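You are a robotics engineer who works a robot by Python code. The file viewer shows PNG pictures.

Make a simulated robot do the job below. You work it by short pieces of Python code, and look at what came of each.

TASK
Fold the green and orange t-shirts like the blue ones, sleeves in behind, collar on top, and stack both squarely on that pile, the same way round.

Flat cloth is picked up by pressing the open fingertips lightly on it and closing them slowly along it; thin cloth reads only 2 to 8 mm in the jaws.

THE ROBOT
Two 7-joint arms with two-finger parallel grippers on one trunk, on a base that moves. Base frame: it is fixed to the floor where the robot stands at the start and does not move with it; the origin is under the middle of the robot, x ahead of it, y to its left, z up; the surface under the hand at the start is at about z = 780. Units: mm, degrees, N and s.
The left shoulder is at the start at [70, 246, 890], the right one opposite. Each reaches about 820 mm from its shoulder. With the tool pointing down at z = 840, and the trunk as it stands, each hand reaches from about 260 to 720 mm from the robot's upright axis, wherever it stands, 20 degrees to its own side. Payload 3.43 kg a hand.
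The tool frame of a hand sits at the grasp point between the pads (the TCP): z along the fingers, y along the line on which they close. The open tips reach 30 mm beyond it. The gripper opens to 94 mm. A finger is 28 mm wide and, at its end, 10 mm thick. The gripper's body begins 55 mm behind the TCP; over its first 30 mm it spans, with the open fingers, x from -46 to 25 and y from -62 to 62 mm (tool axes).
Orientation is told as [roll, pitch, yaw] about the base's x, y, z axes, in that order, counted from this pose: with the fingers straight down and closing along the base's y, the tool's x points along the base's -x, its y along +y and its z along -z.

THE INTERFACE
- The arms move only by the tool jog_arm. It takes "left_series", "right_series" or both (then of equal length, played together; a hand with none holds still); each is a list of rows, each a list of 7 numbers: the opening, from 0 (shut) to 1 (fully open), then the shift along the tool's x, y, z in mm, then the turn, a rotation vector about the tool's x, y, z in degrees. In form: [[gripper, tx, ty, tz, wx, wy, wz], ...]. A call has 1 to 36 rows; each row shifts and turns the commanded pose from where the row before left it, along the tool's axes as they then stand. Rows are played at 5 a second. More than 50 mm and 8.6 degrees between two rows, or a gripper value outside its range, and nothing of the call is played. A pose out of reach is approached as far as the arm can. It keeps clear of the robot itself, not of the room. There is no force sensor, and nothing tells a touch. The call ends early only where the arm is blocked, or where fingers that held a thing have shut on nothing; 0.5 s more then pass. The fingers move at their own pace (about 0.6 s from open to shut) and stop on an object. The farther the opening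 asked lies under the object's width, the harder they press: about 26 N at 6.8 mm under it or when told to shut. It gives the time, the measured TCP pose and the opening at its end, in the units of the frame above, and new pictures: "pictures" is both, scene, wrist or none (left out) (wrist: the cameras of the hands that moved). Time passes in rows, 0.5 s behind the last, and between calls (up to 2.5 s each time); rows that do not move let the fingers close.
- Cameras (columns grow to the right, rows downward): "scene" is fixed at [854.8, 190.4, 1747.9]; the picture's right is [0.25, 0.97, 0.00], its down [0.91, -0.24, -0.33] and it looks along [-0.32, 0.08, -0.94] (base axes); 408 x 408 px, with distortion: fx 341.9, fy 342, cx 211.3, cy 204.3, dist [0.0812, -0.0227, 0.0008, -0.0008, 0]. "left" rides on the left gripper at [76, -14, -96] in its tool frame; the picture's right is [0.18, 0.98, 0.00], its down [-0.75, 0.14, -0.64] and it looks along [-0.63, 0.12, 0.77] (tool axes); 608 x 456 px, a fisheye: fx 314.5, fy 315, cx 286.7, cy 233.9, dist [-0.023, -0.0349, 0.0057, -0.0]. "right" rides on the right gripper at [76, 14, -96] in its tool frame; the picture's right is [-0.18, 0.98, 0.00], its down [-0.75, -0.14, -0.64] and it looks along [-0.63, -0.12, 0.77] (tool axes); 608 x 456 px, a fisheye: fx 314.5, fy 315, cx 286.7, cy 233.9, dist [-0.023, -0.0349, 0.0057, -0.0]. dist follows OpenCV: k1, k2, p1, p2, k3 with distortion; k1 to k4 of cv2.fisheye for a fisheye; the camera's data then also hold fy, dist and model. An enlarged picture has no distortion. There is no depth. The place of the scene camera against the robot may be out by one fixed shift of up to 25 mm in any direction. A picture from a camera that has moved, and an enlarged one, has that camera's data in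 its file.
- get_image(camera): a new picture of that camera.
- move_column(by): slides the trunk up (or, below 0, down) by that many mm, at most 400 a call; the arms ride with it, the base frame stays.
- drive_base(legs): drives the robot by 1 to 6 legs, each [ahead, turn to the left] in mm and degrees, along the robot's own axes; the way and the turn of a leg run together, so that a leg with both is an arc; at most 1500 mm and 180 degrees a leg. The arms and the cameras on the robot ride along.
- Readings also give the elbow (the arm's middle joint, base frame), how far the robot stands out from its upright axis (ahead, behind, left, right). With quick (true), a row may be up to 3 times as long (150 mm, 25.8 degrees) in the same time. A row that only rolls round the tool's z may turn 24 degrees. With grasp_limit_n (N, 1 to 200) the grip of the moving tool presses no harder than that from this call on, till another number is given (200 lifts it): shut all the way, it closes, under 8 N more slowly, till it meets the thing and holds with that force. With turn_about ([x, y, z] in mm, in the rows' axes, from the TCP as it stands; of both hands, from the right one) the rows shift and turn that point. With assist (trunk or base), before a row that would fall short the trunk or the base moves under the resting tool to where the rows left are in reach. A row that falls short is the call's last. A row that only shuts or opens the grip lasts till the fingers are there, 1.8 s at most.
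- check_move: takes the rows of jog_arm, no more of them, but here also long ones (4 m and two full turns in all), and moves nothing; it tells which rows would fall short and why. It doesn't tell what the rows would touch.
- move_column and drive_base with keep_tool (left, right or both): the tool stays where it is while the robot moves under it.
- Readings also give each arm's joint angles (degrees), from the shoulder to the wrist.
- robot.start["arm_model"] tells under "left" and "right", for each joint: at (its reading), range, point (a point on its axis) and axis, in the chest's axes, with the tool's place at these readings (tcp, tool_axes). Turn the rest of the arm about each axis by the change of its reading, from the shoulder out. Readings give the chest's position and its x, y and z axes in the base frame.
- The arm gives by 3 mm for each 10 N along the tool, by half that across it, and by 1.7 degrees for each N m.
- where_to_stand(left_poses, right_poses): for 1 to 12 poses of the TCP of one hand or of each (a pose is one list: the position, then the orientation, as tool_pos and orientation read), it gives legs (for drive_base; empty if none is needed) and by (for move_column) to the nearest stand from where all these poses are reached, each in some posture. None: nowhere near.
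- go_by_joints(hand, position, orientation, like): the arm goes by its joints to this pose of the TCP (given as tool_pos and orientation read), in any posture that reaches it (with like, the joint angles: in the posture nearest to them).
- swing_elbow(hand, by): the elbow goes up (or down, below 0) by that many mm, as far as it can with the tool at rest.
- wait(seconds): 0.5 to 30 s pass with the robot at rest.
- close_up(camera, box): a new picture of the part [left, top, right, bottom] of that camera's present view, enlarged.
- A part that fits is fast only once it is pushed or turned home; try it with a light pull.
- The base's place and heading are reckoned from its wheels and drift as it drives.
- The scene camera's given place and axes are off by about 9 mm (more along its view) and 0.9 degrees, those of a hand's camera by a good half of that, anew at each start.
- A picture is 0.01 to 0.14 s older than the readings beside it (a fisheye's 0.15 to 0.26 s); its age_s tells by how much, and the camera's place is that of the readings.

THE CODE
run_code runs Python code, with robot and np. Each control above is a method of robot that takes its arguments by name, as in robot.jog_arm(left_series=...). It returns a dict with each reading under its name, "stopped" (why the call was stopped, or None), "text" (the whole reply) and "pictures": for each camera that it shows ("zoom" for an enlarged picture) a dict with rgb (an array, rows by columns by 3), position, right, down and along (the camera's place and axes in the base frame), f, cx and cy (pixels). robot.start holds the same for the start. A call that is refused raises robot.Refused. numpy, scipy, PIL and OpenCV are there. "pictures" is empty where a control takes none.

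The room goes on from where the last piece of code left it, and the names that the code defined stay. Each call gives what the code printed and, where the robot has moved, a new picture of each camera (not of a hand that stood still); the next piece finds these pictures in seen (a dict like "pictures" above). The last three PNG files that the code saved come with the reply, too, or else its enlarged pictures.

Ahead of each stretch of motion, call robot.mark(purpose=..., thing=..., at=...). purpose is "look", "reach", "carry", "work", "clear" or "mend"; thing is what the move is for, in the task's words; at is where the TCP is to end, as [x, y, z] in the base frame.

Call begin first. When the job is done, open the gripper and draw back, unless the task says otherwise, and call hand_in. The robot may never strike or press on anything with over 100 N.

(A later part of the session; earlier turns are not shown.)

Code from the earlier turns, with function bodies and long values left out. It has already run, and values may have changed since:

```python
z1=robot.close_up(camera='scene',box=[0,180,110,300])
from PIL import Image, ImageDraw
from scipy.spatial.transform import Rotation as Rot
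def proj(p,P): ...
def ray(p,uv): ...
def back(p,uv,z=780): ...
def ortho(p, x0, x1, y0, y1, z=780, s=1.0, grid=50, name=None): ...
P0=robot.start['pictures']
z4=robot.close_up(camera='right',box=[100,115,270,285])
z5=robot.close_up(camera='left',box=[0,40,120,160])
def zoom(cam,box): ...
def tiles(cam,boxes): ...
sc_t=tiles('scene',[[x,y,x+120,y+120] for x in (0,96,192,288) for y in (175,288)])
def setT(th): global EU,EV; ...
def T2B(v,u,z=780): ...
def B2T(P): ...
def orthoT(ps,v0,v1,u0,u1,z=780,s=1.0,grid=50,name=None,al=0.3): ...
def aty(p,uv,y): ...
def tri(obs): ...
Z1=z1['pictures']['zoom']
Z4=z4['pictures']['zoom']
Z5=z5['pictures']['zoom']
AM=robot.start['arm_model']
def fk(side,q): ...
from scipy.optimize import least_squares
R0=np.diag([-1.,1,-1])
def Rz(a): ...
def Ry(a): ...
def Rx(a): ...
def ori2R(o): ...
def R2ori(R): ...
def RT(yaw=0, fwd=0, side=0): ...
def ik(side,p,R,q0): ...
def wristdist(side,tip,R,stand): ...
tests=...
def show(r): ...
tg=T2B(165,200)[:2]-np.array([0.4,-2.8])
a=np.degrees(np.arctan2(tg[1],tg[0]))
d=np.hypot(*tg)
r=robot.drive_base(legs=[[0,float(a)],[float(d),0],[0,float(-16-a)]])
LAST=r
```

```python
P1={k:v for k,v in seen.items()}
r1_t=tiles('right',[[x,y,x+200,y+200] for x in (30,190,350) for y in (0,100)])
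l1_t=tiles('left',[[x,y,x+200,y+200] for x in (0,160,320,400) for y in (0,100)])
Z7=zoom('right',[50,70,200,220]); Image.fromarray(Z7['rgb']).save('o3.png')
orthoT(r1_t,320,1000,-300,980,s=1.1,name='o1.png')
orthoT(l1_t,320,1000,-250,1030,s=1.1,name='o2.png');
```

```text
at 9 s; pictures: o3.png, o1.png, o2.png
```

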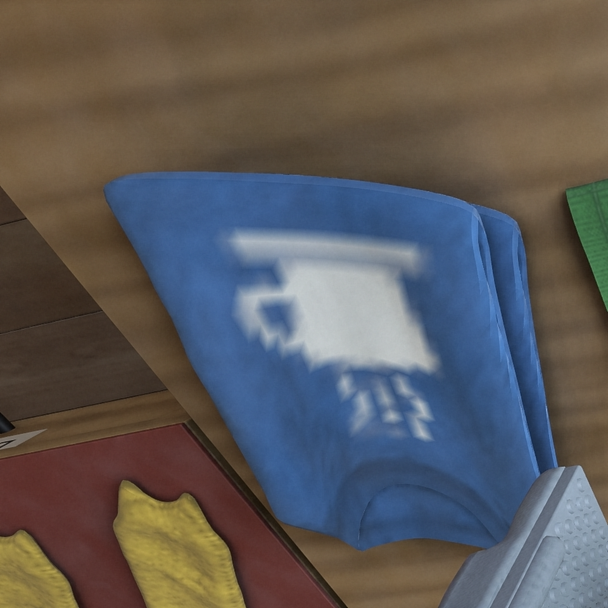

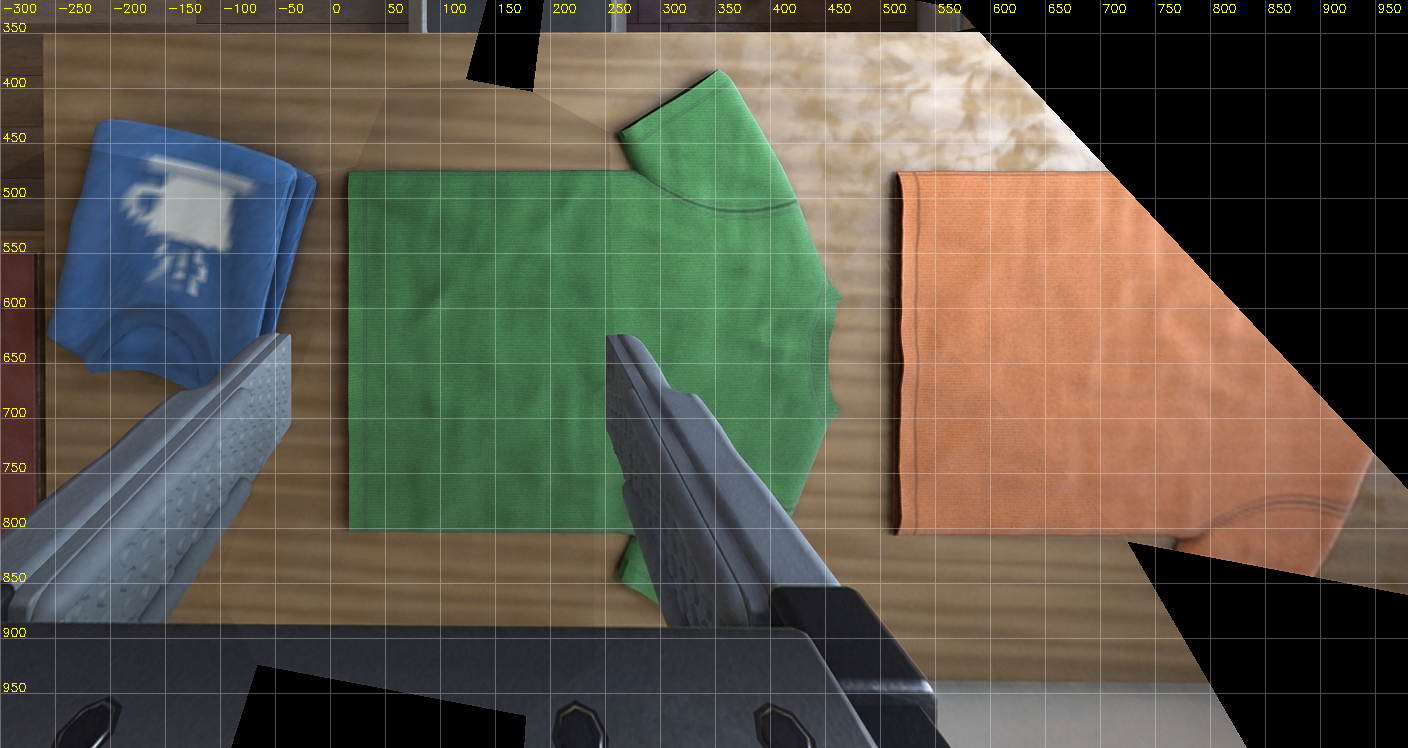

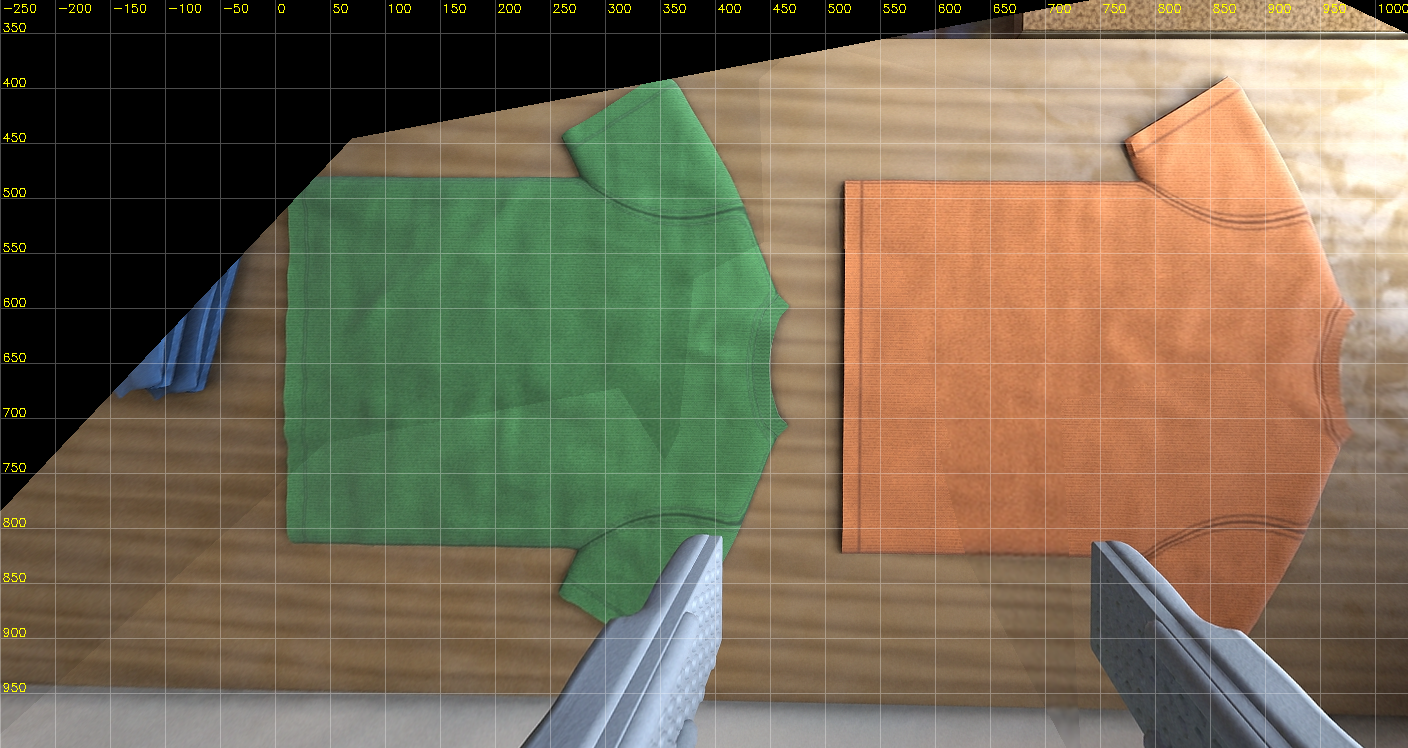

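```python
obs_px={
 ('scene',0):(P0['scene'],-250,dict(G1=(314,188),G2=(677,89),G3=(580,147),G4=(312,545),GC1=(797,316),GC2=(797,430),G5=(578,586),G6=(675,651),O1=(853,192),O2=(1219,92),O4=(850,550))),
 ('left',0):(P0['left'],-250,dict(G1=(298,182),G2=(672,84),G3=(570,146),G4=(294,543),GC1=(795,315),GC2=(795,433),O1=(853,190),O2=(1237,93),O4=(850,560))),
 ('right',0):(P0['right'],-300,dict(G1=(354,173),G2=(722,74),O1=(903,176),O2=(1275,77))),
 ('right',1):(P1['right'],-300,dict(G1=(349,172),G2=(717,69),G4=(349,529),GC1=(841,296),GC2=(840,413),O1=(900,172),O4=(900,534))),
 ('left',1):(P1['left'],-250,dict(G3=(562,136),G4=(288,541),GC1=(790,306),GC2=(789,425),G5=(559,594),O1=(845,181),O2=(1228,77),O4=(843,551)))}
OBS=[]
for (cam,st),(p,u0,d) in obs_px.items():
    for n,(c,r_) in d.items():
        X=T2B(320+r_/1.1,u0+c/1.1); dd=X-p['position']; OBS.append((cam,st,p,n,dd/np.linalg.norm(dd)))
def camR(p): return np.stack([p['right'],p['down'],p['along']],1)
def BA(OBS,zprior=(783,5)):
    names=sorted({o[3] for o in OBS}); cams=['scene','left','right']
    X0=[]
    for n in names:
        o=[o for o in OBS if o[3]==n][0]; X0+=list((o[2]['position']+o[4]*(780-o[2]['position'][2])/o[4][2])[:2])
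    x0=np.r_[np.zeros(18),np.zeros(3),783,X0]
    def f(x):
        res=[]
        for cam,st,p,n,d in OBS:
            e=x[6*cams.index(cam):][:6]; C=camR(p)
            o=p['position']+C@e[:3]; dd=C@Rot.from_rotvec(np.radians(e[3:])).as_matrix()@C.T@d
            if st==0 and cam!='scene':
                Rr=Rz(x[20]); o=Rr@o+np.r_[x[18:20],0]; dd=Rr@dd
            P=o+dd*(x[21]-o[2])/dd[2]; i=names.index(n)
            res+=list((P[:2]-x[22+2*i:24+2*i])/1.3)
        res+=list(x[0:3]/14)+list(x[3:6]/0.6)+list(x[6:9]/3.3)+list(x[9:12]/0.33)+list(x[12:15]/3.3)+list(x[15:18]/0.33)+list(x[18:20]/5)+[x[20]/0.5,(x[21]-zprior[0])/zprior[1]]
        return np.array(res)
    r=least_squares(f,x0); cov=np.linalg.inv(r.jac.T@r.jac)
    print('rms',np.sqrt((r.fun**2).mean()),'z',r.x[21],np.sqrt(cov[21,21]),'drift',r.x[18:21].round(2))
    E={c:r.x[6*i:6*i+6] for i,c in enumerate(cams)}
    for c in cams: print(c,E[c].round(2))
    pts={n:B2T(np.r_[r.x[22+2*i:24+2*i],r.x[21]]) for i,n in enumerate(names)}
    for n in names: print(n,pts[n].round(1))
    return E,pts
ERR,PTS=BA(OBS)
FT={}
FT['r1']=zoom('right',[150,155,230,235]);FT['r2']=zoom('right',[360,125,440,205]);FT['l1']=zoom('left',[130,150,210,230]);FT['l2']=zoom('left',[355,190,435,270])
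Image.fromarray(np.vstack([np.hstack([FT['r1']['rgb'],FT['r2']['rgb']]),np.hstack([FT['l1']['rgb'],FT['l2']['rgb']])])).save('o1.png')
```

```text
rms 0.7689421574614516 z 784.9940532251817 3.4360509297506274 drift [-2.97 -6.74  0.32]
scene [-1.002e+01 -2.009e+01 -1.345e+01 -4.100e-01 -1.000e-01  2.000e-02]
left [-0.25 -5.82  1.65 -0.05 -0.3  -0.32]
right [ 2.27  4.14 -0.52 -0.33 -0.28  0.2 ]
G1 [480.5  18.3 785. ]
G2 [389.8 352.1 785. ]
G3 [444.1 262.6 785. ]
G4 [806.6  15.5 785. ]
G5 [849.7 260.2 785. ]
G6 [906.9 350.9 785. ]
GC1 [595.8 463.8 785. ]
GC2 [701.4 463.6 785. ]
O1 [483.5 515.1 785. ]
O2 [393.  851.6 785. ]
O4 [812.9 513.8 785. ]
at 9 s; pictures: o1.png
```

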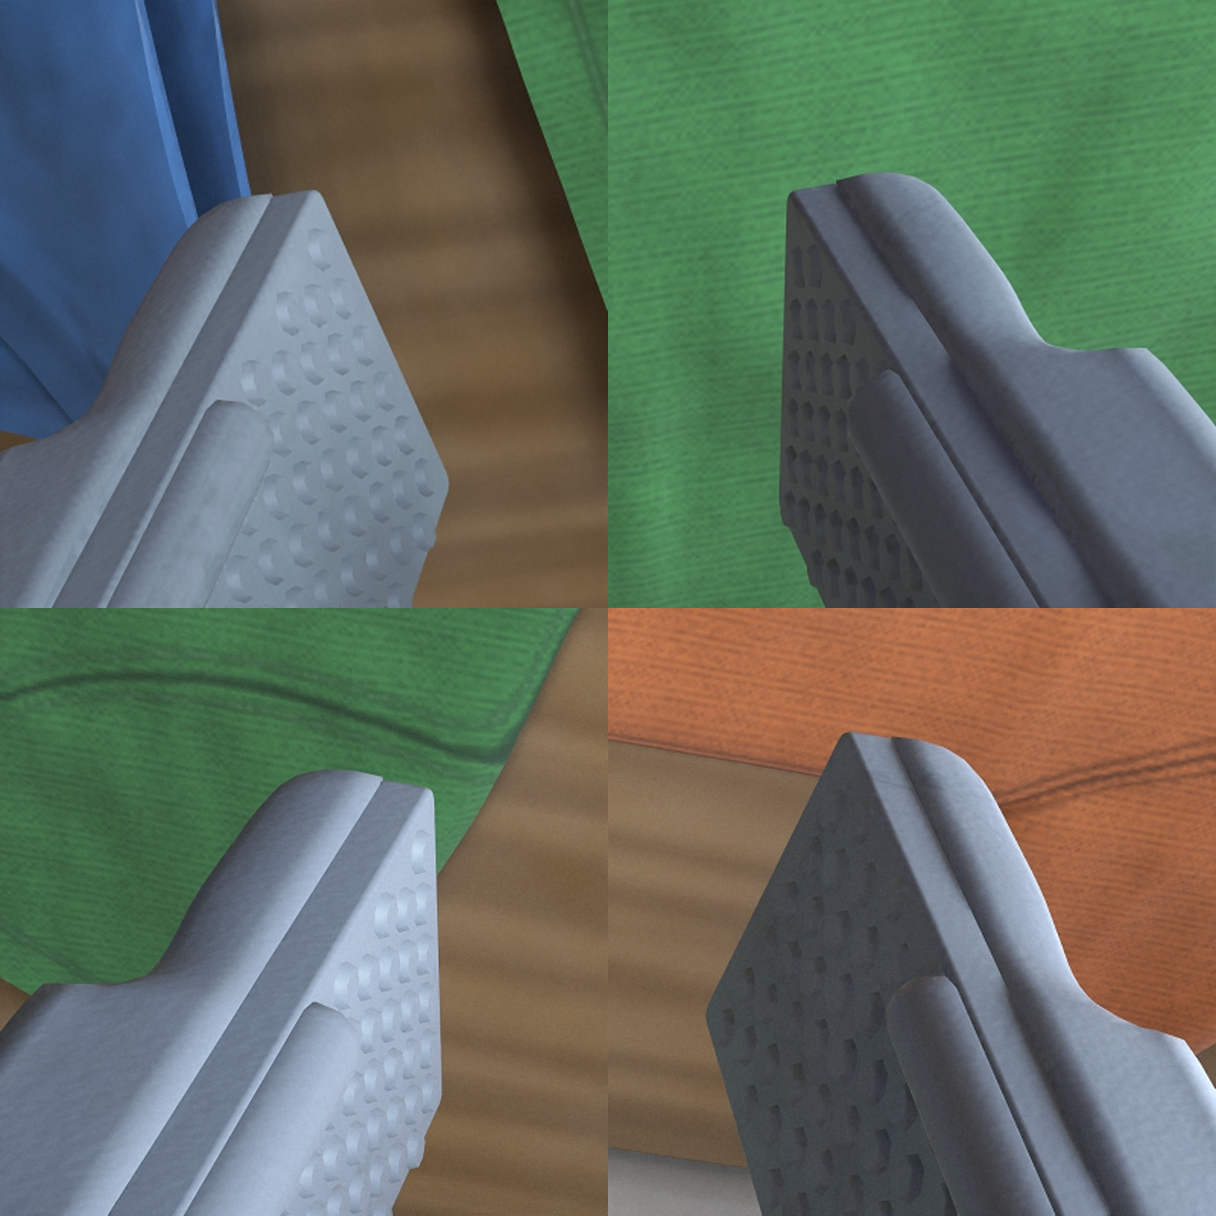

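```python
FOB=[]
for key,cam,sy,pts in [('r1','right',-1,[(318,189),(449,484)]),('r2','right',1,[(181,190),(171,508)]),('l1','left',-1,[(434,181),(442,492)]),('l2','left',1,[(239,122),(98,410)])]:
    p=FT[key]; Rt=ori2R(LAST[cam+'_orientation']); t=np.array(LAST[cam+'_tool_pos'])
    for sx,uv in zip((1,-1),pts):
        X=t+Rt@np.array([14*sx,47*sy,30.]); print(key,uv,proj(p,X).round())
        FOB.append((cam,P1[cam],X,ray(p,uv)[0],Rt,sx,sy))
def BA(OBS,zprior=(783,5)):
    names=sorted({o[3] for o in OBS}); cams=['scene','left','right']
    X0=[]
    for n in names:
        o=[o for o in OBS if o[3]==n][0]; X0+=list((o[2]['position']+o[4]*(780-o[2]['position'][2])/o[4][2])[:2])
    x0=np.r_[np.zeros(18),np.zeros(3),783,X0,0,0,0]
    def f(x):
        res=[]
        for cam,st,p,n,d in OBS:
            e=x[6*cams.index(cam):][:6]; C=camR(p)
            o=p['position']+C@e[:3]; dd=C@Rot.from_rotvec(np.radians(e[3:])).as_matrix()@C.T@d
            if st==0 and cam!='scene':
                Rr=Rz(x[20]); o=Rr@o+np.r_[x[18:20],0]; dd=Rr@dd
            P=o+dd*(x[21]-o[2])/dd[2]; i=names.index(n)
            res+=list((P[:2]-x[22+2*i:24+2*i])/1.3)
        for cam,p,X,d,Rt,sx,sy in FOB:
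            e=x[6*cams.index(cam):][:6]; C=camR(p)
            o=p['position']+C@e[:3]; dd=C@Rot.from_rotvec(np.radians(e[3:])).as_matrix()@C.T@d
            XX=X+Rt@(x[-3:]*np.array([sx,sy,1]))
            res+=list(np.cross(XX-o,dd)/0.4)
        res+=list(x[-3:]/0.7)
        res+=list(x[0:3]/14)+list(x[3:6]/0.6)+list(x[6:9]/3.3)+list(x[9:12]/0.33)+list(x[12:15]/3.3)+list(x[15:18]/0.33)+list(x[18:20]/5)+[x[20]/0.5,(x[21]-zprior[0])/zprior[1]]
        return np.array(res)
    r=least_squares(f,x0); cov=np.linalg.inv(r.jac.T@r.jac)
    print('rms',np.sqrt((r.fun**2).mean()),'z',r.x[21],np.sqrt(cov[21,21]),'drift',r.x[18:21].round(2),'tip',r.x[-3:].round(2))
    E={c:r.x[6*i:6*i+6] for i,c in enumerate(cams)}
    for c in cams: print(c,E[c].round(2).tolist())
    pts={n:B2T(np.r_[r.x[22+2*i:24+2*i],r.x[21]]) for i,n in enumerate(names)}
    for n in names: print(n,pts[n].round(1))
    return E,pts,r.x[18:21]
ERR,PTS,DRIFT=BA(OBS)
```

```text
r1 (318, 189) [275. 220.]
r1 (449, 484) [418. 528.]
r2 (181, 190) [161. 219.]
r2 (171, 508) [154. 546.]
l1 (434, 181) [456.  68.]
l1 (442, 492) [463. 400.]
l2 (239, 122) [244.  -7.]
l2 (98, 410) [102. 298.]
rms 0.7306695173376643 z 780.0041003174206 1.9763692964608885 drift [-5.74 -6.22  0.24] tip [-0.4   0.13 -0.14]
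scene [-6.23, -23.06, -17.69, -0.47, -0.36, -0.08]
left [1.88, -8.27, 1.51, -0.01, -0.32, -0.54]
right [-1.25, 2.28, -2.46, -0.34, -0.3, 0.03]
G1 [478.2  13.  780. ]
G2 [385.9 350.7 780. ]
G3 [441.1 260.2 780. ]
G4 [808.5  10.7 780. ]
G5 [850.9 258.9 780. ]
G6 [908.4 350.7 780. ]
GC1 [593.7 463.9 780. ]
GC2 [700.4 463.9 780. ]
O1 [480.2 515.4 780. ]
O2 [388.4 853.8 780. ]
O4 [812.7 514.9 780. ]
at 9 s; pictures: none, as the robot has not moved
```

```python
def fix(p,cam,old=False):
    e=ERR[cam]; C=camR(p); q=dict(p)
    o=p['position']+C@e[:3]; C2=C@Rot.from_rotvec(np.radians(e[3:])).as_matrix()
    if old and cam!='scene':
        Rr=Rz(DRIFT[2]); o=Rr@o+np.r_[DRIFT[:2],0]; C2=Rr@C2
    q['position']=o; q['right'],q['down'],q['along']=C2.T
    return q
a1,a4,a5,a7=fix(Z1,'scene'),fix(Z4,'right',1),fix(Z5,'left',1),fix(Z7,'right')
for nm,o in [('G1',[(a1,(272,137)),(a4,(604,212)),(a5,(243,408)),(a7,(567,190))]),
             ('top near left',[(a1,(218,116)),(a4,(522,220)),(a5,(152,376)),(a7,(474,207))]),
             ('top near right',[(a1,(38,69)),(a4,(128,104)),(a7,(108,183))]),
             ('cup saucer L',[(a1,(178,129)),(a4,(458,256)),(a5,(88,372)),(a7,(422,250))]),
             ('cup saucer R',[(a1,(78,103)),(a4,(240,188)),(a7,(228,235))]),
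             ('top far left',[(a1,(130,342)),(a4,(459,509)),(a5,(158,545))]),
             ('top far right',[(a4,(136,432)),(a7,(277,521))]),
             ('low near left',[(a1,(235,138)),(a4,(545,232)),(a5,(203,400)),(a7,(517,222))]),
             ]:
    X,e=tri(o); print(nm,B2T(X).round(1),e)
ims=[orthoT(a,400,720,-290,30,z=812,s=2,grid=20) for a in (a1,a7)]
Image.fromarray(np.hstack(ims)).save('o1.png')
orthoT([fix(p,'scene') for p in sc_t],320,1000,-250,1030,s=1.1,name='o2.png');
```

```text
G1 [478.4  12.4 778.3] [1.0, 1.6, 1.3, 1.0]
top near left [471.9 -23.6 809.1] [3.3, 2.0, 3.7, 0.8]
top near right [ 431.4 -186.5  812.3] [0.2, 1.2, 1.4]
cup saucer L [485.3 -51.  823.1] [0.8, 1.9, 3.3, 2.1]
cup saucer R [ 462.  -144.6  816. ] [1.1, 2.8, 2.1]
top far left [655.9 -64.2 817.1] [6.1, 3.0, 8.0]
top far right [ 610.9 -230.3  818.1] [0.5, 0.5]
low near left [485.2 -14.8 787.7] [3.4, 3.0, 3.8, 0.2]
at 9 s; pictures: o1.png, o2.png
```

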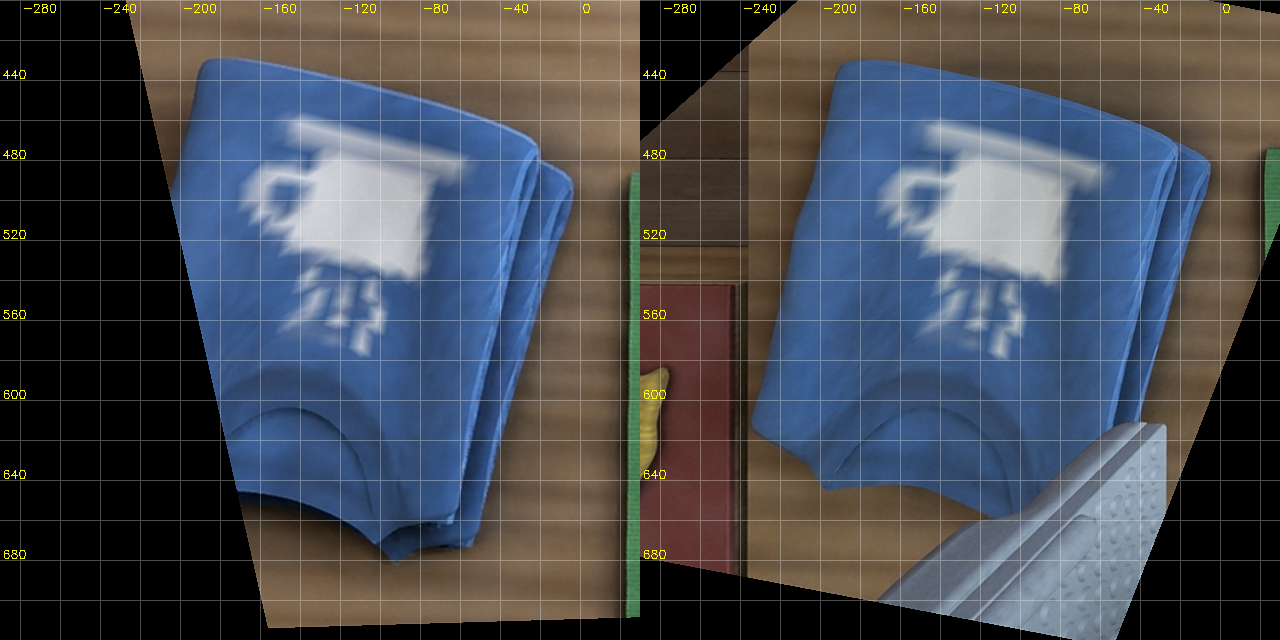

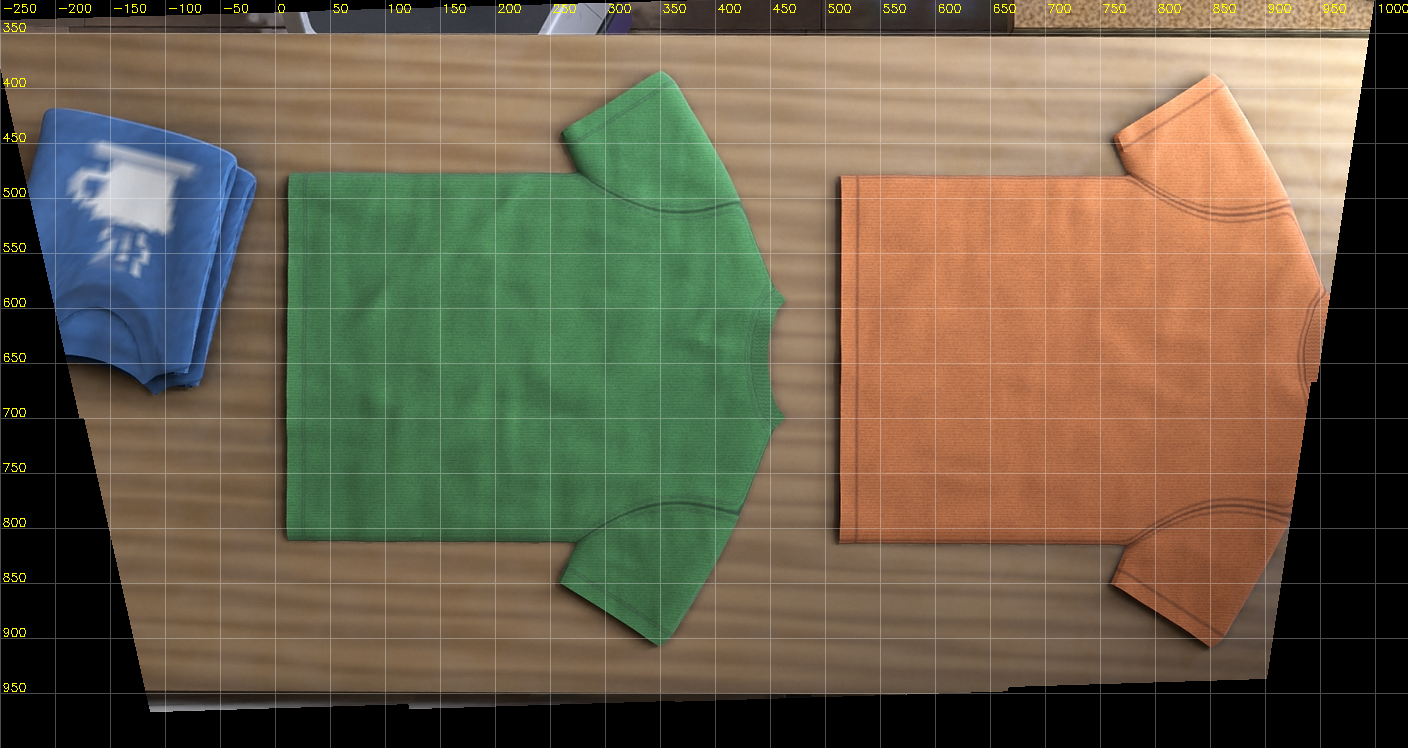

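```python
from scipy.spatial.transform import Slerp
from scipy.interpolate import PchipInterpolator
TB=np.stack([EV,EU,np.array([0,0,1.])],1)   # table -> base
CMD={}; GAP={}
def meas(r,s):
    R=TB.T@ori2R(r[s+'_orientation']); p=TB.T@np.array(r[s+'_tool_pos']); return p,R
def sync(r,sides=('left','right')):
    for s in sides: CMD[s]=meas(r,s)
sync(LAST); GAP.update(left=94.,right=94.)
def tipof(p,R): return p+R[:,2]*30
def angs(R):
    e=Rot.from_matrix(R@R0).as_euler('xyz',degrees=True); return np.array([e[2],-e[1],e[0]])
def cur(s):
    p,R=CMD[s]; return np.r_[tipof(p,R),angs(R),GAP[s]]
# a key is [v,u,z of the fingertips' middle, yaw, fwd, side, gap]
def path(s,keys,ns,ease=True):
    K=np.vstack([cur(s)]+[np.array(k,float) for k in keys]); t=np.r_[0,np.cumsum(ns)]; N=int(t[-1])
    tt=np.arange(1,N+1,dtype=float)
    if len(K)==2:
        x=tt/N
        if ease: x=0.5*x+0.5*(3*x*x-2*x**3)
        return K[0]+(K[1]-K[0])*x[:,None]
    return PchipInterpolator(t,K,axis=0)(tt)
def rows(s,W):
    p,R=CMD[s]; out=[]
    for w in W:
        R2=RT(*w[3:6]); p2=w[:3]-R2[:,2]*30
        out.append([float(np.clip(w[6]/94,0,1))]+(R.T@(p2-p)).tolist()+Rot.from_matrix(R.T@R2).as_rotvec(degrees=True).tolist())
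        p,R=p2,R2
    return out,(p,R)
def state(r):
    print('t',r.get('clock'),'stopped',r.get('stopped'),'chest z',r['chest position'][2] if 'chest position' in r else None)
    for s in ('left','right'):
        p,R=meas(r,s); c=cur(s)
        print(s,'tip',tipof(p,R).round(1).tolist(),'ang',angs(R).round(1).tolist(),'gap',r[s+'_finger_gap'],'err',(tipof(p,R)-c[:3]).round(1).tolist(),'q',np.round(r[s+'_joint angles']).tolist(),'elbow',B2T(r[s+'_elbow']).round().tolist())
def go(left=None,right=None,check=False,**kw):
    global LAST
    a={}; ends={}
    for s,W in (('left',left),('right',right)):
        if W is not None:
            a[s+'_series'],ends[s]=rows(s,W); A=np.array(a[s+'_series'])
            mx=np.linalg.norm(A[:,1:4],axis=1).max(); mr=np.linalg.norm(A[:,4:],axis=1).max()
            if check or mx>50 or mr>8.6: print(s,len(A),'rows, max step',round(mx,1),round(mr,1))
    if check:
        r=robot.check_move(**a); print(r['text']); return r
    r=robot.jog_arm(**a,**kw); LAST=r
    for s,W in (('left',left),('right',right)):
        if W is not None: CMD[s]=ends[s]; GAP[s]=float(W[-1][6])
    state(r)
    if r['stopped']: print(r['text'])
    return r
def mark(purpose,thing,tip): robot.mark(purpose=purpose,thing=thing,at=(TB@(np.array(tip[:3],float)+[0,0,30])).round(1).tolist())
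print(cur('left').round(1),cur('right').round(1))
WL=path('left',[[850,345,860,0,15,0,48],[872,336,795,0,16,0,48]],[10,4])
WR=path('right',[[785,58,860,0,2,0,48],[795,54,792,0,3,0,48]],[10,4])
go(WL,WR,check=True);
```

```text
[ 6.4030e+02  5.3600e+02  1.0777e+03 -1.0000e-01 -0.0000e+00  1.0000e-01
  9.4000e+01] [ 5.1120e+02  1.3160e+02  1.0496e+03 -2.0000e-01  1.0000e-01  0.0000e+00
  9.4000e+01]
left 14 rows, max step 49.5 2.3
right 14 rows, max step 49.6 0.3
right hand would fall short: row 5, 6, 7, 8 (row 5: joint 7 at its end (1 is at the shoulder); short by 5.0 mm and 0.0 degrees; another posture of the arm reaches the last pose; with assist the robot looks for a place from which the rows are in reach)
at 9 s; pictures: scene
```

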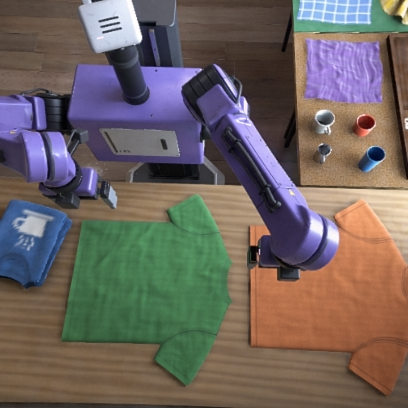

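```python
def chestT(r=None):
    r=r or LAST
    return TB.T@np.array(r['chest position']), TB.T@np.array(r['chest axes']).T
def ikT(side,key,q0,chest=None,elb=None):
    c,C=chest or chestT()
    R=RT(*key[3:6]); p=np.array(key[:3],float)-R[:,2]*30
    p=C.T@(p-c); R=C.T@R
    rg=np.array(AM[side]['range']); q0=np.clip(q0,rg[:,0]+4,rg[:,1]-4); mid=rg.mean(1); half=(rg[:,1]-rg[:,0])/2
    def f(q):
        pp,RR,pts=fk(side,q)
        return np.r_[pp-p,Rot.from_matrix(RR@R.T).as_rotvec()*300,((q-mid)/half)**3*0.3]
    r=least_squares(f,q0,bounds=(rg[:,0]+2,rg[:,1]-2),max_nfev=150)
    pts=fk(side,r.x)[2]
    return r.x,np.linalg.norm(r.fun[:6]),c+C@pts[3],c+C@pts[5]
c0,C0=chestT(); print(c0,C0.round(3))
KR=[('far hem',[795,54,778,0,3,0]),('far end',[670,54,790,0,35,0]),('near hem',[494,54,778,0,10,0]),('near end',[620,54,790,0,-35,0]),('shoulder',[572,410,778,0,20,0]),('half end',[572,50,790,0,20,30]),('half end2',[572,50,780,0,20,0]),('lift',[520,-60,1060,40,20,0]),('pile',[610,-215,830,77,20,0])]
KL=[('far sl',[872,336,778,0,16,0]),('far end',[600,336,790,0,35,0]),('near sl',[422,336,778,0,0,0]),('near end',[695,336,790,0,-35,0]),('shoulder',[718,410,778,0,-10,0]),('half end',[718,50,790,0,-10,30]),('half end2',[718,50,780,0,-10,0]),('lift',[620,30,1060,40,-10,0]),('pile',[640,-75,830,77,-10,0])]
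for h in (1100,):
  ch=(np.r_[c0[:2],h],C0)
  for side,K,qs in (('right',KR,[LAST['right_joint angles'],[120,40,50,80,-65,-120,0],[120,40,50,80,-65,120,0]]),('left',KL,[LAST['left_joint angles'],[120,40,-50,80,-90,120,150]])):
    for q in qs:
        print(side,h); q=np.array(q,float)
        for n,k in K:
            q,e,el,w=ikT(side,k,q,ch); print('  ',n,q.round().tolist(),round(e,1),el.round().tolist())
```

```text
[159.09297662 199.79155335 954.1       ] [[ 1.     0.004  0.   ]
 [-0.004  1.    -0.   ]
 [-0.     0.     1.   ]]
right 1100
   far hem [95.0, 17.0, 61.0, 59.0, 85.0, 79.0, -165.0] 0.0 [512.0, -110.0, 1108.0]
   far end [113.0, 35.0, 42.0, 122.0, 28.0, 63.0, -90.0] 0.0 [464.0, -198.0, 1177.0]
   near hem [115.0, 42.0, 44.0, 140.0, 49.0, 69.0, -99.0] 0.0 [443.0, -227.0, 1178.0]
   near end [94.0, 26.0, 62.0, 77.0, 90.0, 108.0, -170.0] 20.7 [500.0, -150.0, 1107.0]
   shoulder [77.0, -20.0, 81.0, 71.0, 29.0, 100.0, -116.0] 0.0 [483.0, 79.0, 1037.0]
   half end [123.0, 63.0, 29.0, 133.0, 64.0, 25.0, -120.0] 0.0 [362.0, -299.0, 1155.0]
   half end2 [119.0, 37.0, 39.0, 133.0, 45.0, 61.0, -94.0] 0.0 [451.0, -205.0, 1200.0]
   lift [168.0, 69.0, 44.0, 142.0, 86.0, 88.0, -170.0] 97.8 [274.0, -310.0, 1216.0]
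   pile [142.0, 23.0, -25.0, 101.0, 39.0, -53.0, -116.0] 0.0 [409.0, -170.0, 1292.0]
right 1100
   far hem [96.0, 17.0, 58.0, 59.0, -49.0, -77.0, 58.0] 0.0 [512.0, -108.0, 1113.0]
   far end [111.0, 37.0, 44.0, 122.0, -118.0, -65.0, 122.0] 0.0 [463.0, -205.0, 1168.0]
   near hem [106.0, 48.0, 52.0, 140.0, -93.0, -78.0, 118.0] 0.0 [434.0, -248.0, 1139.0]
   near end [103.0, 16.0, 43.0, 71.0, -6.0, -102.0, 64.0] 0.0 [509.0, -109.0, 1144.0]
   shoulder [75.0, -20.0, 83.0, 71.0, -91.0, -102.0, 126.0] 0.0 [481.0, 77.0, 1028.0]
   half end [94.0, 74.0, 59.0, 133.0, -99.0, -40.0, 67.0] 0.0 [332.0, -319.0, 1092.0]
   half end2 [99.0, 50.0, 58.0, 133.0, -102.0, -79.0, 114.0] 0.0 [433.0, -252.0, 1118.0]
   lift [124.0, 88.0, 92.0, 136.0, -29.0, -115.0, 50.0] 0.0 [260.0, -335.0, 1123.0]
   pile [104.0, 88.0, 66.0, 101.0, -48.0, -85.0, -44.0] 0.0 [266.0, -335.0, 1097.0]
right 1100
   far hem [106.0, 6.0, 32.0, 59.0, -23.0, -64.0, 46.0] 0.0 [513.0, -64.0, 1158.0]
   far end [130.0, 11.0, 24.0, 122.0, 34.0, 42.0, -59.0] 0.0 [466.0, -94.0, 1262.0]
   near hem [125.0, 33.0, 35.0, 140.0, 56.0, 57.0, -91.0] 0.0 [448.0, -191.0, 1224.0]
   near end [94.0, 26.0, 62.0, 77.0, 90.0, 108.0, -170.0] 20.7 [500.0, -150.0, 1107.0]
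   shoulder [77.0, -20.0, 81.0, 71.0, 29.0, 100.0, -116.0] 0.0 [483.0, 79.0, 1037.0]
   half end [123.0, 63.0, 29.0, 133.0, 64.0, 25.0, -120.0] 0.0 [362.0, -299.0, 1155.0]
   half end2 [119.0, 37.0, 39.0, 133.0, 44.0, 62.0, -95.0] 0.0 [450.0, -208.0, 1197.0]
   lift [168.0, 69.0, 44.0, 142.0, 86.0, 88.0, -170.0] 97.8 [274.0, -310.0, 1216.0]
   pile [142.0, 23.0, -25.0, 101.0, 39.0, -53.0, -116.0] 0.0 [409.0, -170.0, 1292.0]
left 1100
   far sl [102.0, -3.0, 18.0, 43.0, -13.0, -53.0, 36.0] 0.0 [518.0, 418.0, 1131.0]
   far end [128.0, 18.0, 29.0, 135.0, 25.0, 58.0, -61.0] 0.0 [468.0, 522.0, 1250.0]
   near sl [56.0, 53.0, 96.0, 142.0, 24.0, 114.0, -130.0] 16.4 [395.0, 660.0, 993.0]
   near end [93.0, 20.0, 63.0, 65.0, 90.0, 107.0, -170.0] 62.5 [512.0, 519.0, 1103.0]
   shoulder [101.0, 30.0, 54.0, 74.0, 90.0, 86.0, -170.0] 3.4 [492.0, 569.0, 1132.0]
   half end [79.0, -21.0, 88.0, 38.0, 27.0, 128.0, -170.0] 110.1 [484.0, 313.0, 1049.0]
   half end2 [79.0, -21.0, 90.0, 27.0, 57.0, 103.0, -163.0] 39.4 [484.0, 313.0, 1050.0]
   lift [116.0, -17.0, 84.0, 45.0, 88.0, 118.0, -117.0] 0.0 [472.0, 333.0, 1216.0]
   pile [82.0, -21.0, 90.0, 49.0, 62.0, 89.0, -59.0] 43.6 [487.0, 313.0, 1065.0]
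left 1100
   far sl [101.0, -21.0, -25.0, 43.0, -162.0, 54.0, 166.0] 1.1 [505.0, 352.0, 1124.0]
   far end [119.0, 30.0, 36.0, 135.0, -121.0, -68.0, 141.0] 0.0 [468.0, 575.0, 1206.0]
   near sl [100.0, 46.0, 57.0, 142.0, -82.0, -82.0, 120.0] 16.4 [449.0, 637.0, 1122.0]
   near end [90.0, 2.0, 45.0, 33.0, 6.0, -125.0, 65.0] 0.0 [520.0, 436.0, 1080.0]
   shoulder [109.0, 23.0, 38.0, 73.0, -28.0, -77.0, 50.0] 0.0 [498.0, 539.0, 1166.0]
   half end [78.0, -21.0, 90.0, 38.0, -62.0, -130.0, 102.0] 110.0 [483.0, 313.0, 1046.0]
   half end2 [79.0, -21.0, 90.0, 27.0, -59.0, -103.0, 81.0] 39.4 [484.0, 313.0, 1050.0]
   lift [122.0, -18.0, 73.0, 45.0, -3.0, -113.0, 137.0] 0.0 [461.0, 329.0, 1234.0]
   pile [85.0, -21.0, 86.0, 48.0, -61.0, -86.0, 170.0] 44.2 [488.0, 313.0, 1075.0]
at 9 s; pictures: none, as the robot has not moved
```

```python
def gbj(s,key,like):
    global LAST
    R=RT(*key[3:6]); p=np.array(key[:3],float)-R[:,2]*30
    r=robot.go_by_joints(hand=s,position=(TB@p).tolist(),orientation=R2ori(TB@R).tolist(),like=[float(x) for x in like]); LAST=r
    CMD[s]=(p,R); state(r); return r
kR=[785,58,870,0,2,0]; kL=[850,342,870,0,15,0]
qR=ikT('right',kR,[100,15,50,60,-45,-75,55]); qL=ikT('left',kL,[110,10,35,50,-25,-70,45])
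print(qR,qL)
mark('reach','green t-shirt, far hem corner',kR); gbj('right',kR,qR[0])
mark('reach','green t-shirt, far sleeve',kL); gbj('left',kL,qL[0])
r=robot.move_column(by=140,keep_tool='both'); LAST=r; state(r); print(r['text'][-300:])
```

```text
(array([ 120.27671523,   15.80832558,   57.52545752,   57.83129326,
        -21.74028763, -104.27565267,   65.44378798]), np.float64(8.794004981165892e-05), array([ 482.3558269 , -102.61000646, 1084.2718048 ]), array([ 777.21460048,   58.00381011, 1089.9076408 ])) (array([116.19015882,  14.73288298,  61.01331624,  52.18573223,
       -37.61593812, -91.83704625,  59.28779554]), np.float64(0.0009891366123999422), array([ 493.62636761,  493.19687574, 1067.88380053]), array([ 793.08435081,  341.96615997, 1082.57930673]))
t 13.5 stopped None chest z 953.4
left tip [640.2, 536.4, 1077.7] ang [-0.1, -0.0, 0.1] gap 94.0 err [-0.1, 0.4, 0.0] q [161.0, -13.0, -36.0, 71.0, 65.0, -124.0, 15.0] elbow [347.0, 395.0, 1215.0]
right tip [784.8, 57.4, 869.9] ang [-0.1, 1.9, 0.0] gap 94.0 err [-0.2, -0.6, -0.1] q [122.0, 15.0, 54.0, 58.0, -19.0, -103.0, 64.0] elbow [479.0, -98.0, 1090.0]
t 16.4 stopped None chest z 953.6
left tip [850.5, 342.2, 870.1] ang [0.2, 15.0, -0.1] gap 94.0 err [0.5, 0.2, 0.1] q [118.0, 13.0, 56.0, 52.0, -33.0, -90.0, 57.0] elbow [490.0, 488.0, 1075.0]
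right tip [785.0, 57.8, 869.9] ang [-0.0, 1.9, 0.0] gap 94.0 err [0.0, -0.2, -0.1] q [122.0, 15.0, 54.0, 58.0, -19.0, -103.0, 64.0] elbow [479.0, -98.0, 1090.0]
t 19.0 stopped None chest z 1093.7
left tip [850.2, 341.9, 869.0] ang [0.2, 15.0, -0.1] gap 94.0 err [0.2, -0.1, -1.0] q [108.0, 15.0, 52.0, 59.0, -46.0, -71.0, 56.0] elbow [508.0, 497.0, 1165.0]
right tip [785.0, 57.8, 868.5] ang [-0.0, 1.9, 0.0] gap 94.0 err [0.0, -0.2, -1.5] q [111.0, 16.0, 50.0, 65.0, -33.0, -83.0, 59.0] elbow [500.0, -107.0, 1179.0]
2.9, 59.3]
right_elbow: [451.0, -241.0, 1179.0]
trunk travel left (down, up): [-674.0, 166.0]
robot x, y, heading: [203.8, 148.9, -16.3]
stands out: [710.0, 270.0, 380.0, 390.0]
chest position: [208.0, 148.4, 1093.7]
chest axes: [[0.9602, -0.2791, -0.0001], [0.2791, 0.9602, 0.0], [0.0001, 0.0, 1.0]]
at 19 s; pictures: scene, right, left
```

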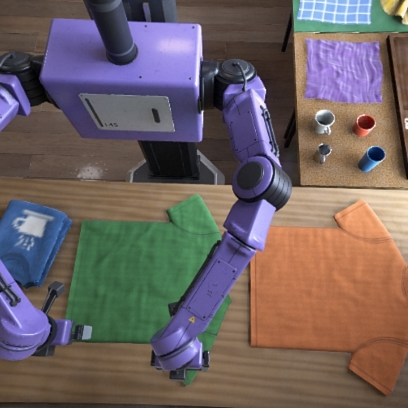

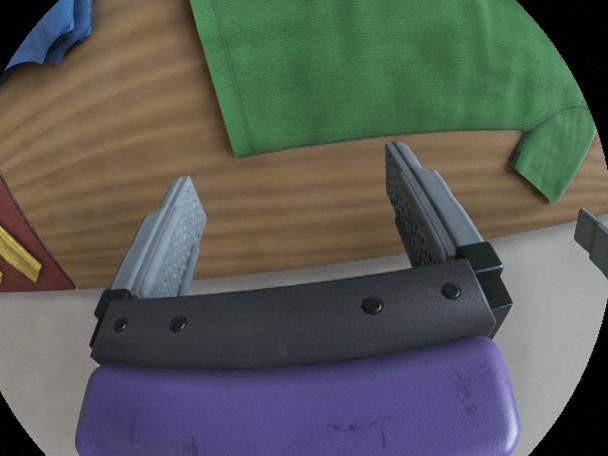

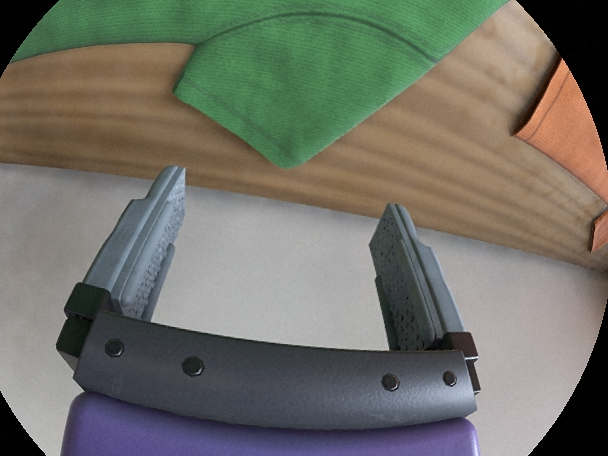

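```python
P2=dict(seen)
l=fix(P2['left'],'left'); r_=fix(P2['right'],'right')
print(B2T(back(r_,[(237,157),(552,203),(511,165)],780)).round(1)); print(B2T(back(l,[(174,92),(286,169),(512,134)],780)).round(1))
for nm,o in [('G6',[(r_,(552,203)),(l,(286,169))]),('G5',[(r_,(511,165)),(l,(174,92))])]:
    X,e=tri(o); print(nm,B2T(X).round(1),e)
Image.fromarray(np.hstack([orthoT(r_,700,960,-40,200,s=2.5,grid=20),orthoT(l,700,960,220,460,s=2.5,grid=20)])).save('o1.png')
```

```text
[[809.7  12.7 780. ]
 [906.9 350.4 780. ]
 [849.8 260.9 780. ]]
[[850.2 259.1 780. ]
 [907.3 347.7 780. ]
 [812.8 511.8 780. ]]
G6 [904.8 347.4 782.4] [0.2, 0.2]
G5 [849.1 259.7 781.4] [0.2, 0.2]
at 19 s; pictures: o1.png
```

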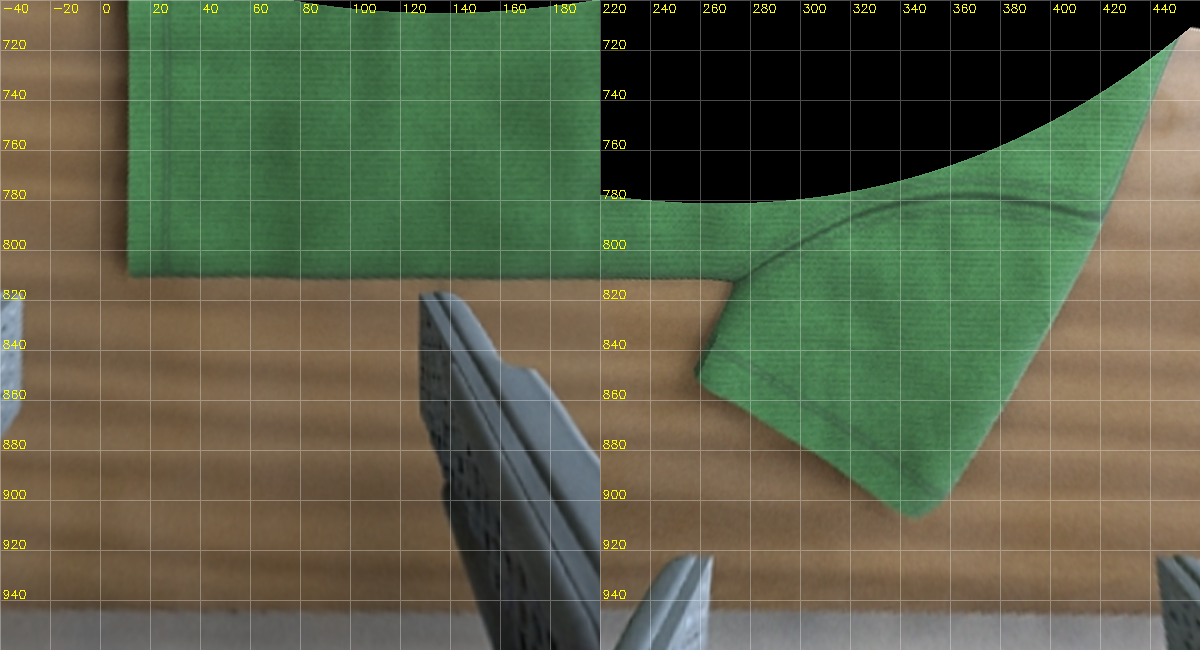

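```python
sync(LAST)
kL=[876,338,788,0,14,0,48]; kR=[795,54,785,0,0,0,48]
mark('reach','green t-shirt, far sleeve and hem corner',kL)
go(path('left',[kL],[6]),path('right',[kR],[6]))
kL[2]=780.4; kR[2]=777
go(path('left',[kL],[2]),path('right',[kR],[2]));
```

```text
t 20.7 stopped None chest z 1093.5
left tip [876.0, 337.8, 788.9] ang [-0.4, 14.0, -0.1] gap 48.0 err [-0.0, -0.2, 0.9] q [94.0, 6.0, 51.0, 38.0, -44.0, -68.0, 46.0] elbow [521.0, 453.0, 1096.0]
right tip [795.3, 54.1, 785.6] ang [-0.0, 0.1, 0.0] gap 48.0 err [0.3, 0.1, 0.6] q [101.0, 12.0, 48.0, 55.0, -34.0, -78.0, 53.0] elbow [514.0, -85.0, 1127.0]
t 21.4 stopped None chest z 1093.7
left tip [875.5, 337.9, 783.9] ang [-0.3, 14.3, -0.2] gap 48.0 err [-0.5, -0.1, 3.5] q [93.0, 6.0, 51.0, 38.0, -44.0, -68.0, 46.0] elbow [521.0, 451.0, 1092.0]
right tip [795.2, 54.1, 782.5] ang [-0.1, 0.3, -0.1] gap 48.0 err [0.2, 0.1, 5.5] q [100.0, 12.0, 48.0, 54.0, -34.0, -77.0, 53.0] elbow [515.0, -84.0, 1125.0]
at 21 s; pictures: scene, right, left
```

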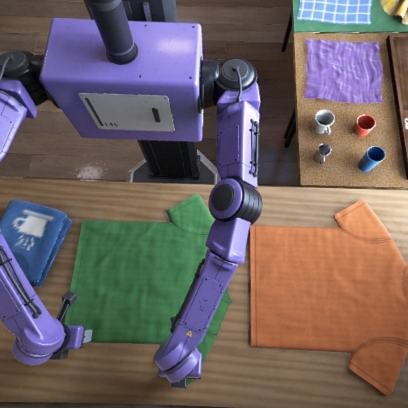

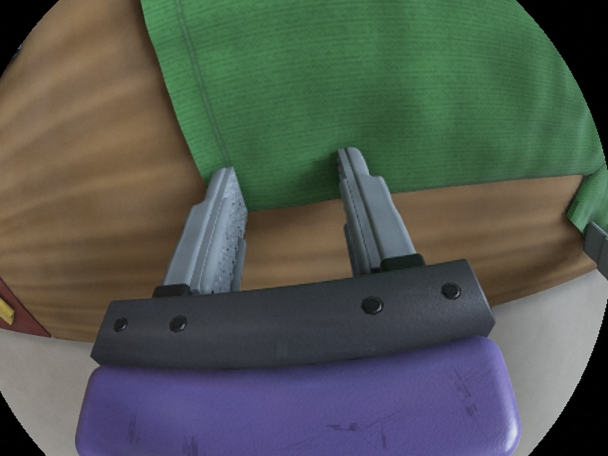

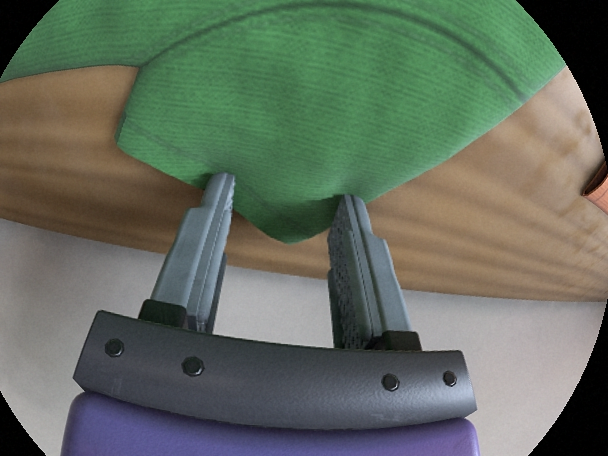

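```python
mark('work','green t-shirt, pinch far side',kL)
def closing(s,shift=(0,0,0),n=8,g1=0):
    c=cur(s); W=np.tile(c,(n+1,1)); x=np.r_[np.arange(1,n+1)/n,1]
    W[:,:3]+=np.outer(x,shift); W[:,6]=c[6]+(g1-c[6])*x
    return W
WL=closing('left'); WR=closing('right',(0,20,0)); WR[:,2]=779
go(WL,WR);
```

```text
t 23.3 stopped None chest z 1094.3
left tip [875.3, 337.8, 784.0] ang [-0.2, 14.2, 0.0] gap 6.5 err [-0.7, -0.2, 3.6] q [93.0, 6.0, 51.0, 37.0, -44.0, -68.0, 46.0] elbow [521.0, 450.0, 1092.0]
right tip [794.8, 72.5, 783.0] ang [-0.3, 0.3, -0.2] gap 5.6 err [-0.2, -1.5, 4.0] q [99.0, 9.0, 49.0, 52.0, -35.0, -78.0, 55.0] elbow [517.0, -72.0, 1121.0]
at 23 s; pictures: scene, right, left
```

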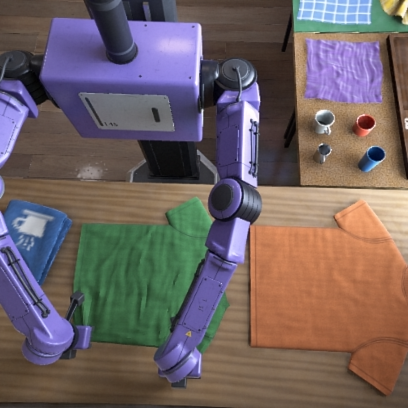

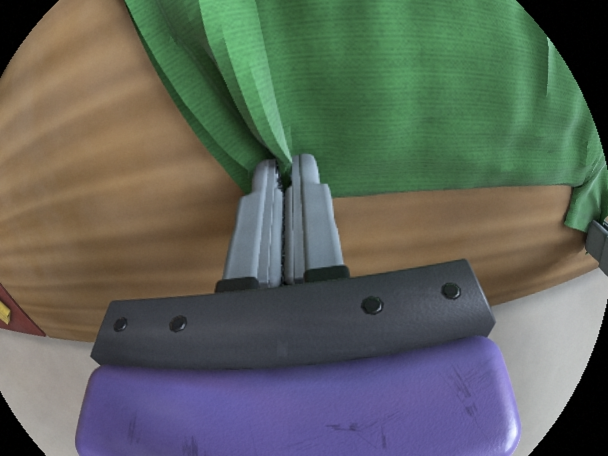

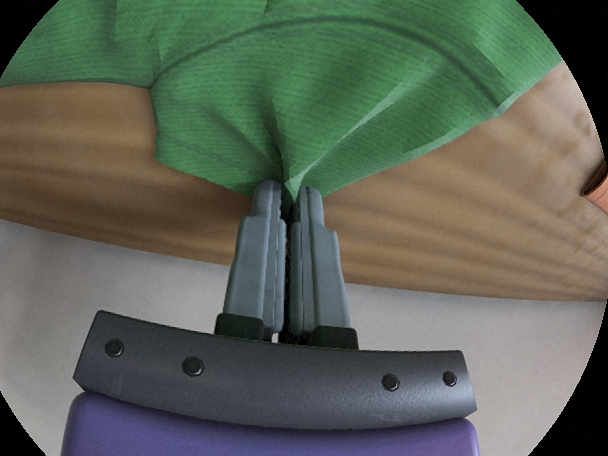

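```python
def scene_tiles(xs=(0,96,192),ys=(175,288)): return [fix(p,'scene') for p in tiles('scene',[[x,y,x+120,y+120] for x in xs for y in ys])]
def top(name='o1.png',v0=340,v1=950,u0=-60,u1=540,z=783,s=1.6,xs=(24,130),grid=20):
    return orthoT(scene_tiles(xs),v0,v1,u0,u1,z=z,s=s,name=name,grid=grid,al=0.18)
top();
```

```text
at 23 s; pictures: o1.png
```

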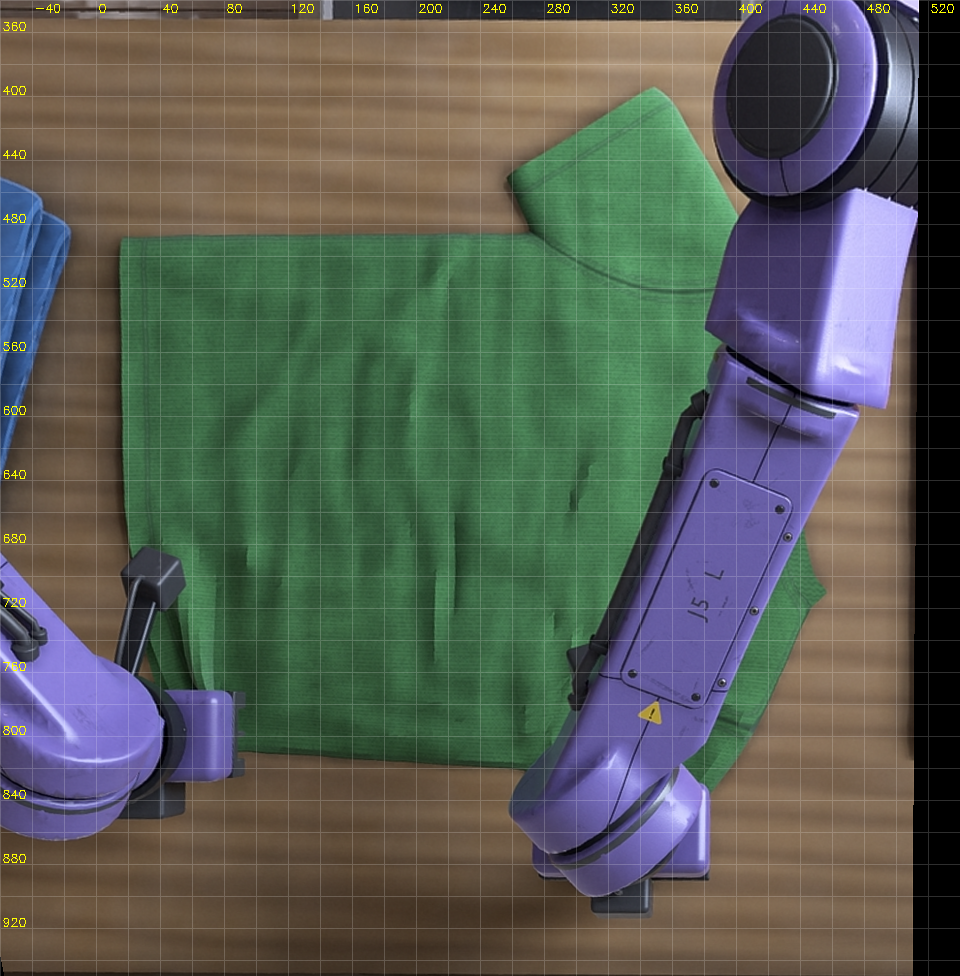

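```python
def arc(s,v_end,H,z_end,a_end,n,sgn=1,u_end=None,z0=None):
    # the fingertip corner that the cloth leaves from (sgn=+1: robot side) goes on a half ellipse
    c=cur(s); a0=c[4]
    cv=c[0]-sgn*14*np.cos(np.radians(a0)); cz=(c[2] if z0 is None else z0)-sgn*14*np.sin(np.radians(a0))
    x=np.arange(1,n+1)/n; th=np.pi*x
    W=np.tile(c,(n,1)); a=a0+(a_end-a0)*np.minimum(1,x*1.25); W[:,4]=a
    W[:,0]=cv+(v_end-cv)*(1-np.cos(th))/2+sgn*14*np.cos(np.radians(a))
    W[:,2]=cz+(z_end-cz)*x+H*np.sin(th)+sgn*14*np.sin(np.radians(a))
    if u_end is not None: W[:,1]=c[1]+(u_end-c[1])*x
    return W
AL=arc('left',630,88,797,42,18,z0=783); AR=arc('right',700,36,795,42,18,z0=782)
go(AL,AR,check=True)
mark('work','green t-shirt, fold far side in',AL[-1])
go(AL[:11],AR[:11]);
```

```text
left 18 rows, max step 21.4 1.9
right 18 rows, max step 10.9 2.9
every row is in reach
t 26.1 stopped None chest z 1093.7
left tip [717.9, 337.8, 882.1] ang [-0.2, 35.4, -0.3] gap 4.6 err [-0.0, -0.2, 1.1] q [138.0, 22.0, 32.0, 117.0, -96.0, -44.0, 109.0] elbow [433.0, 541.0, 1279.0]
right tip [738.5, 73.5, 832.2] ang [0.0, 32.1, 0.1] gap 5.2 err [-0.0, -0.5, 1.0] q [130.0, 14.0, 30.0, 108.0, -94.0, -38.0, 106.0] elbow [462.0, -104.0, 1256.0]
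at 26 s; pictures: scene, right, left
```

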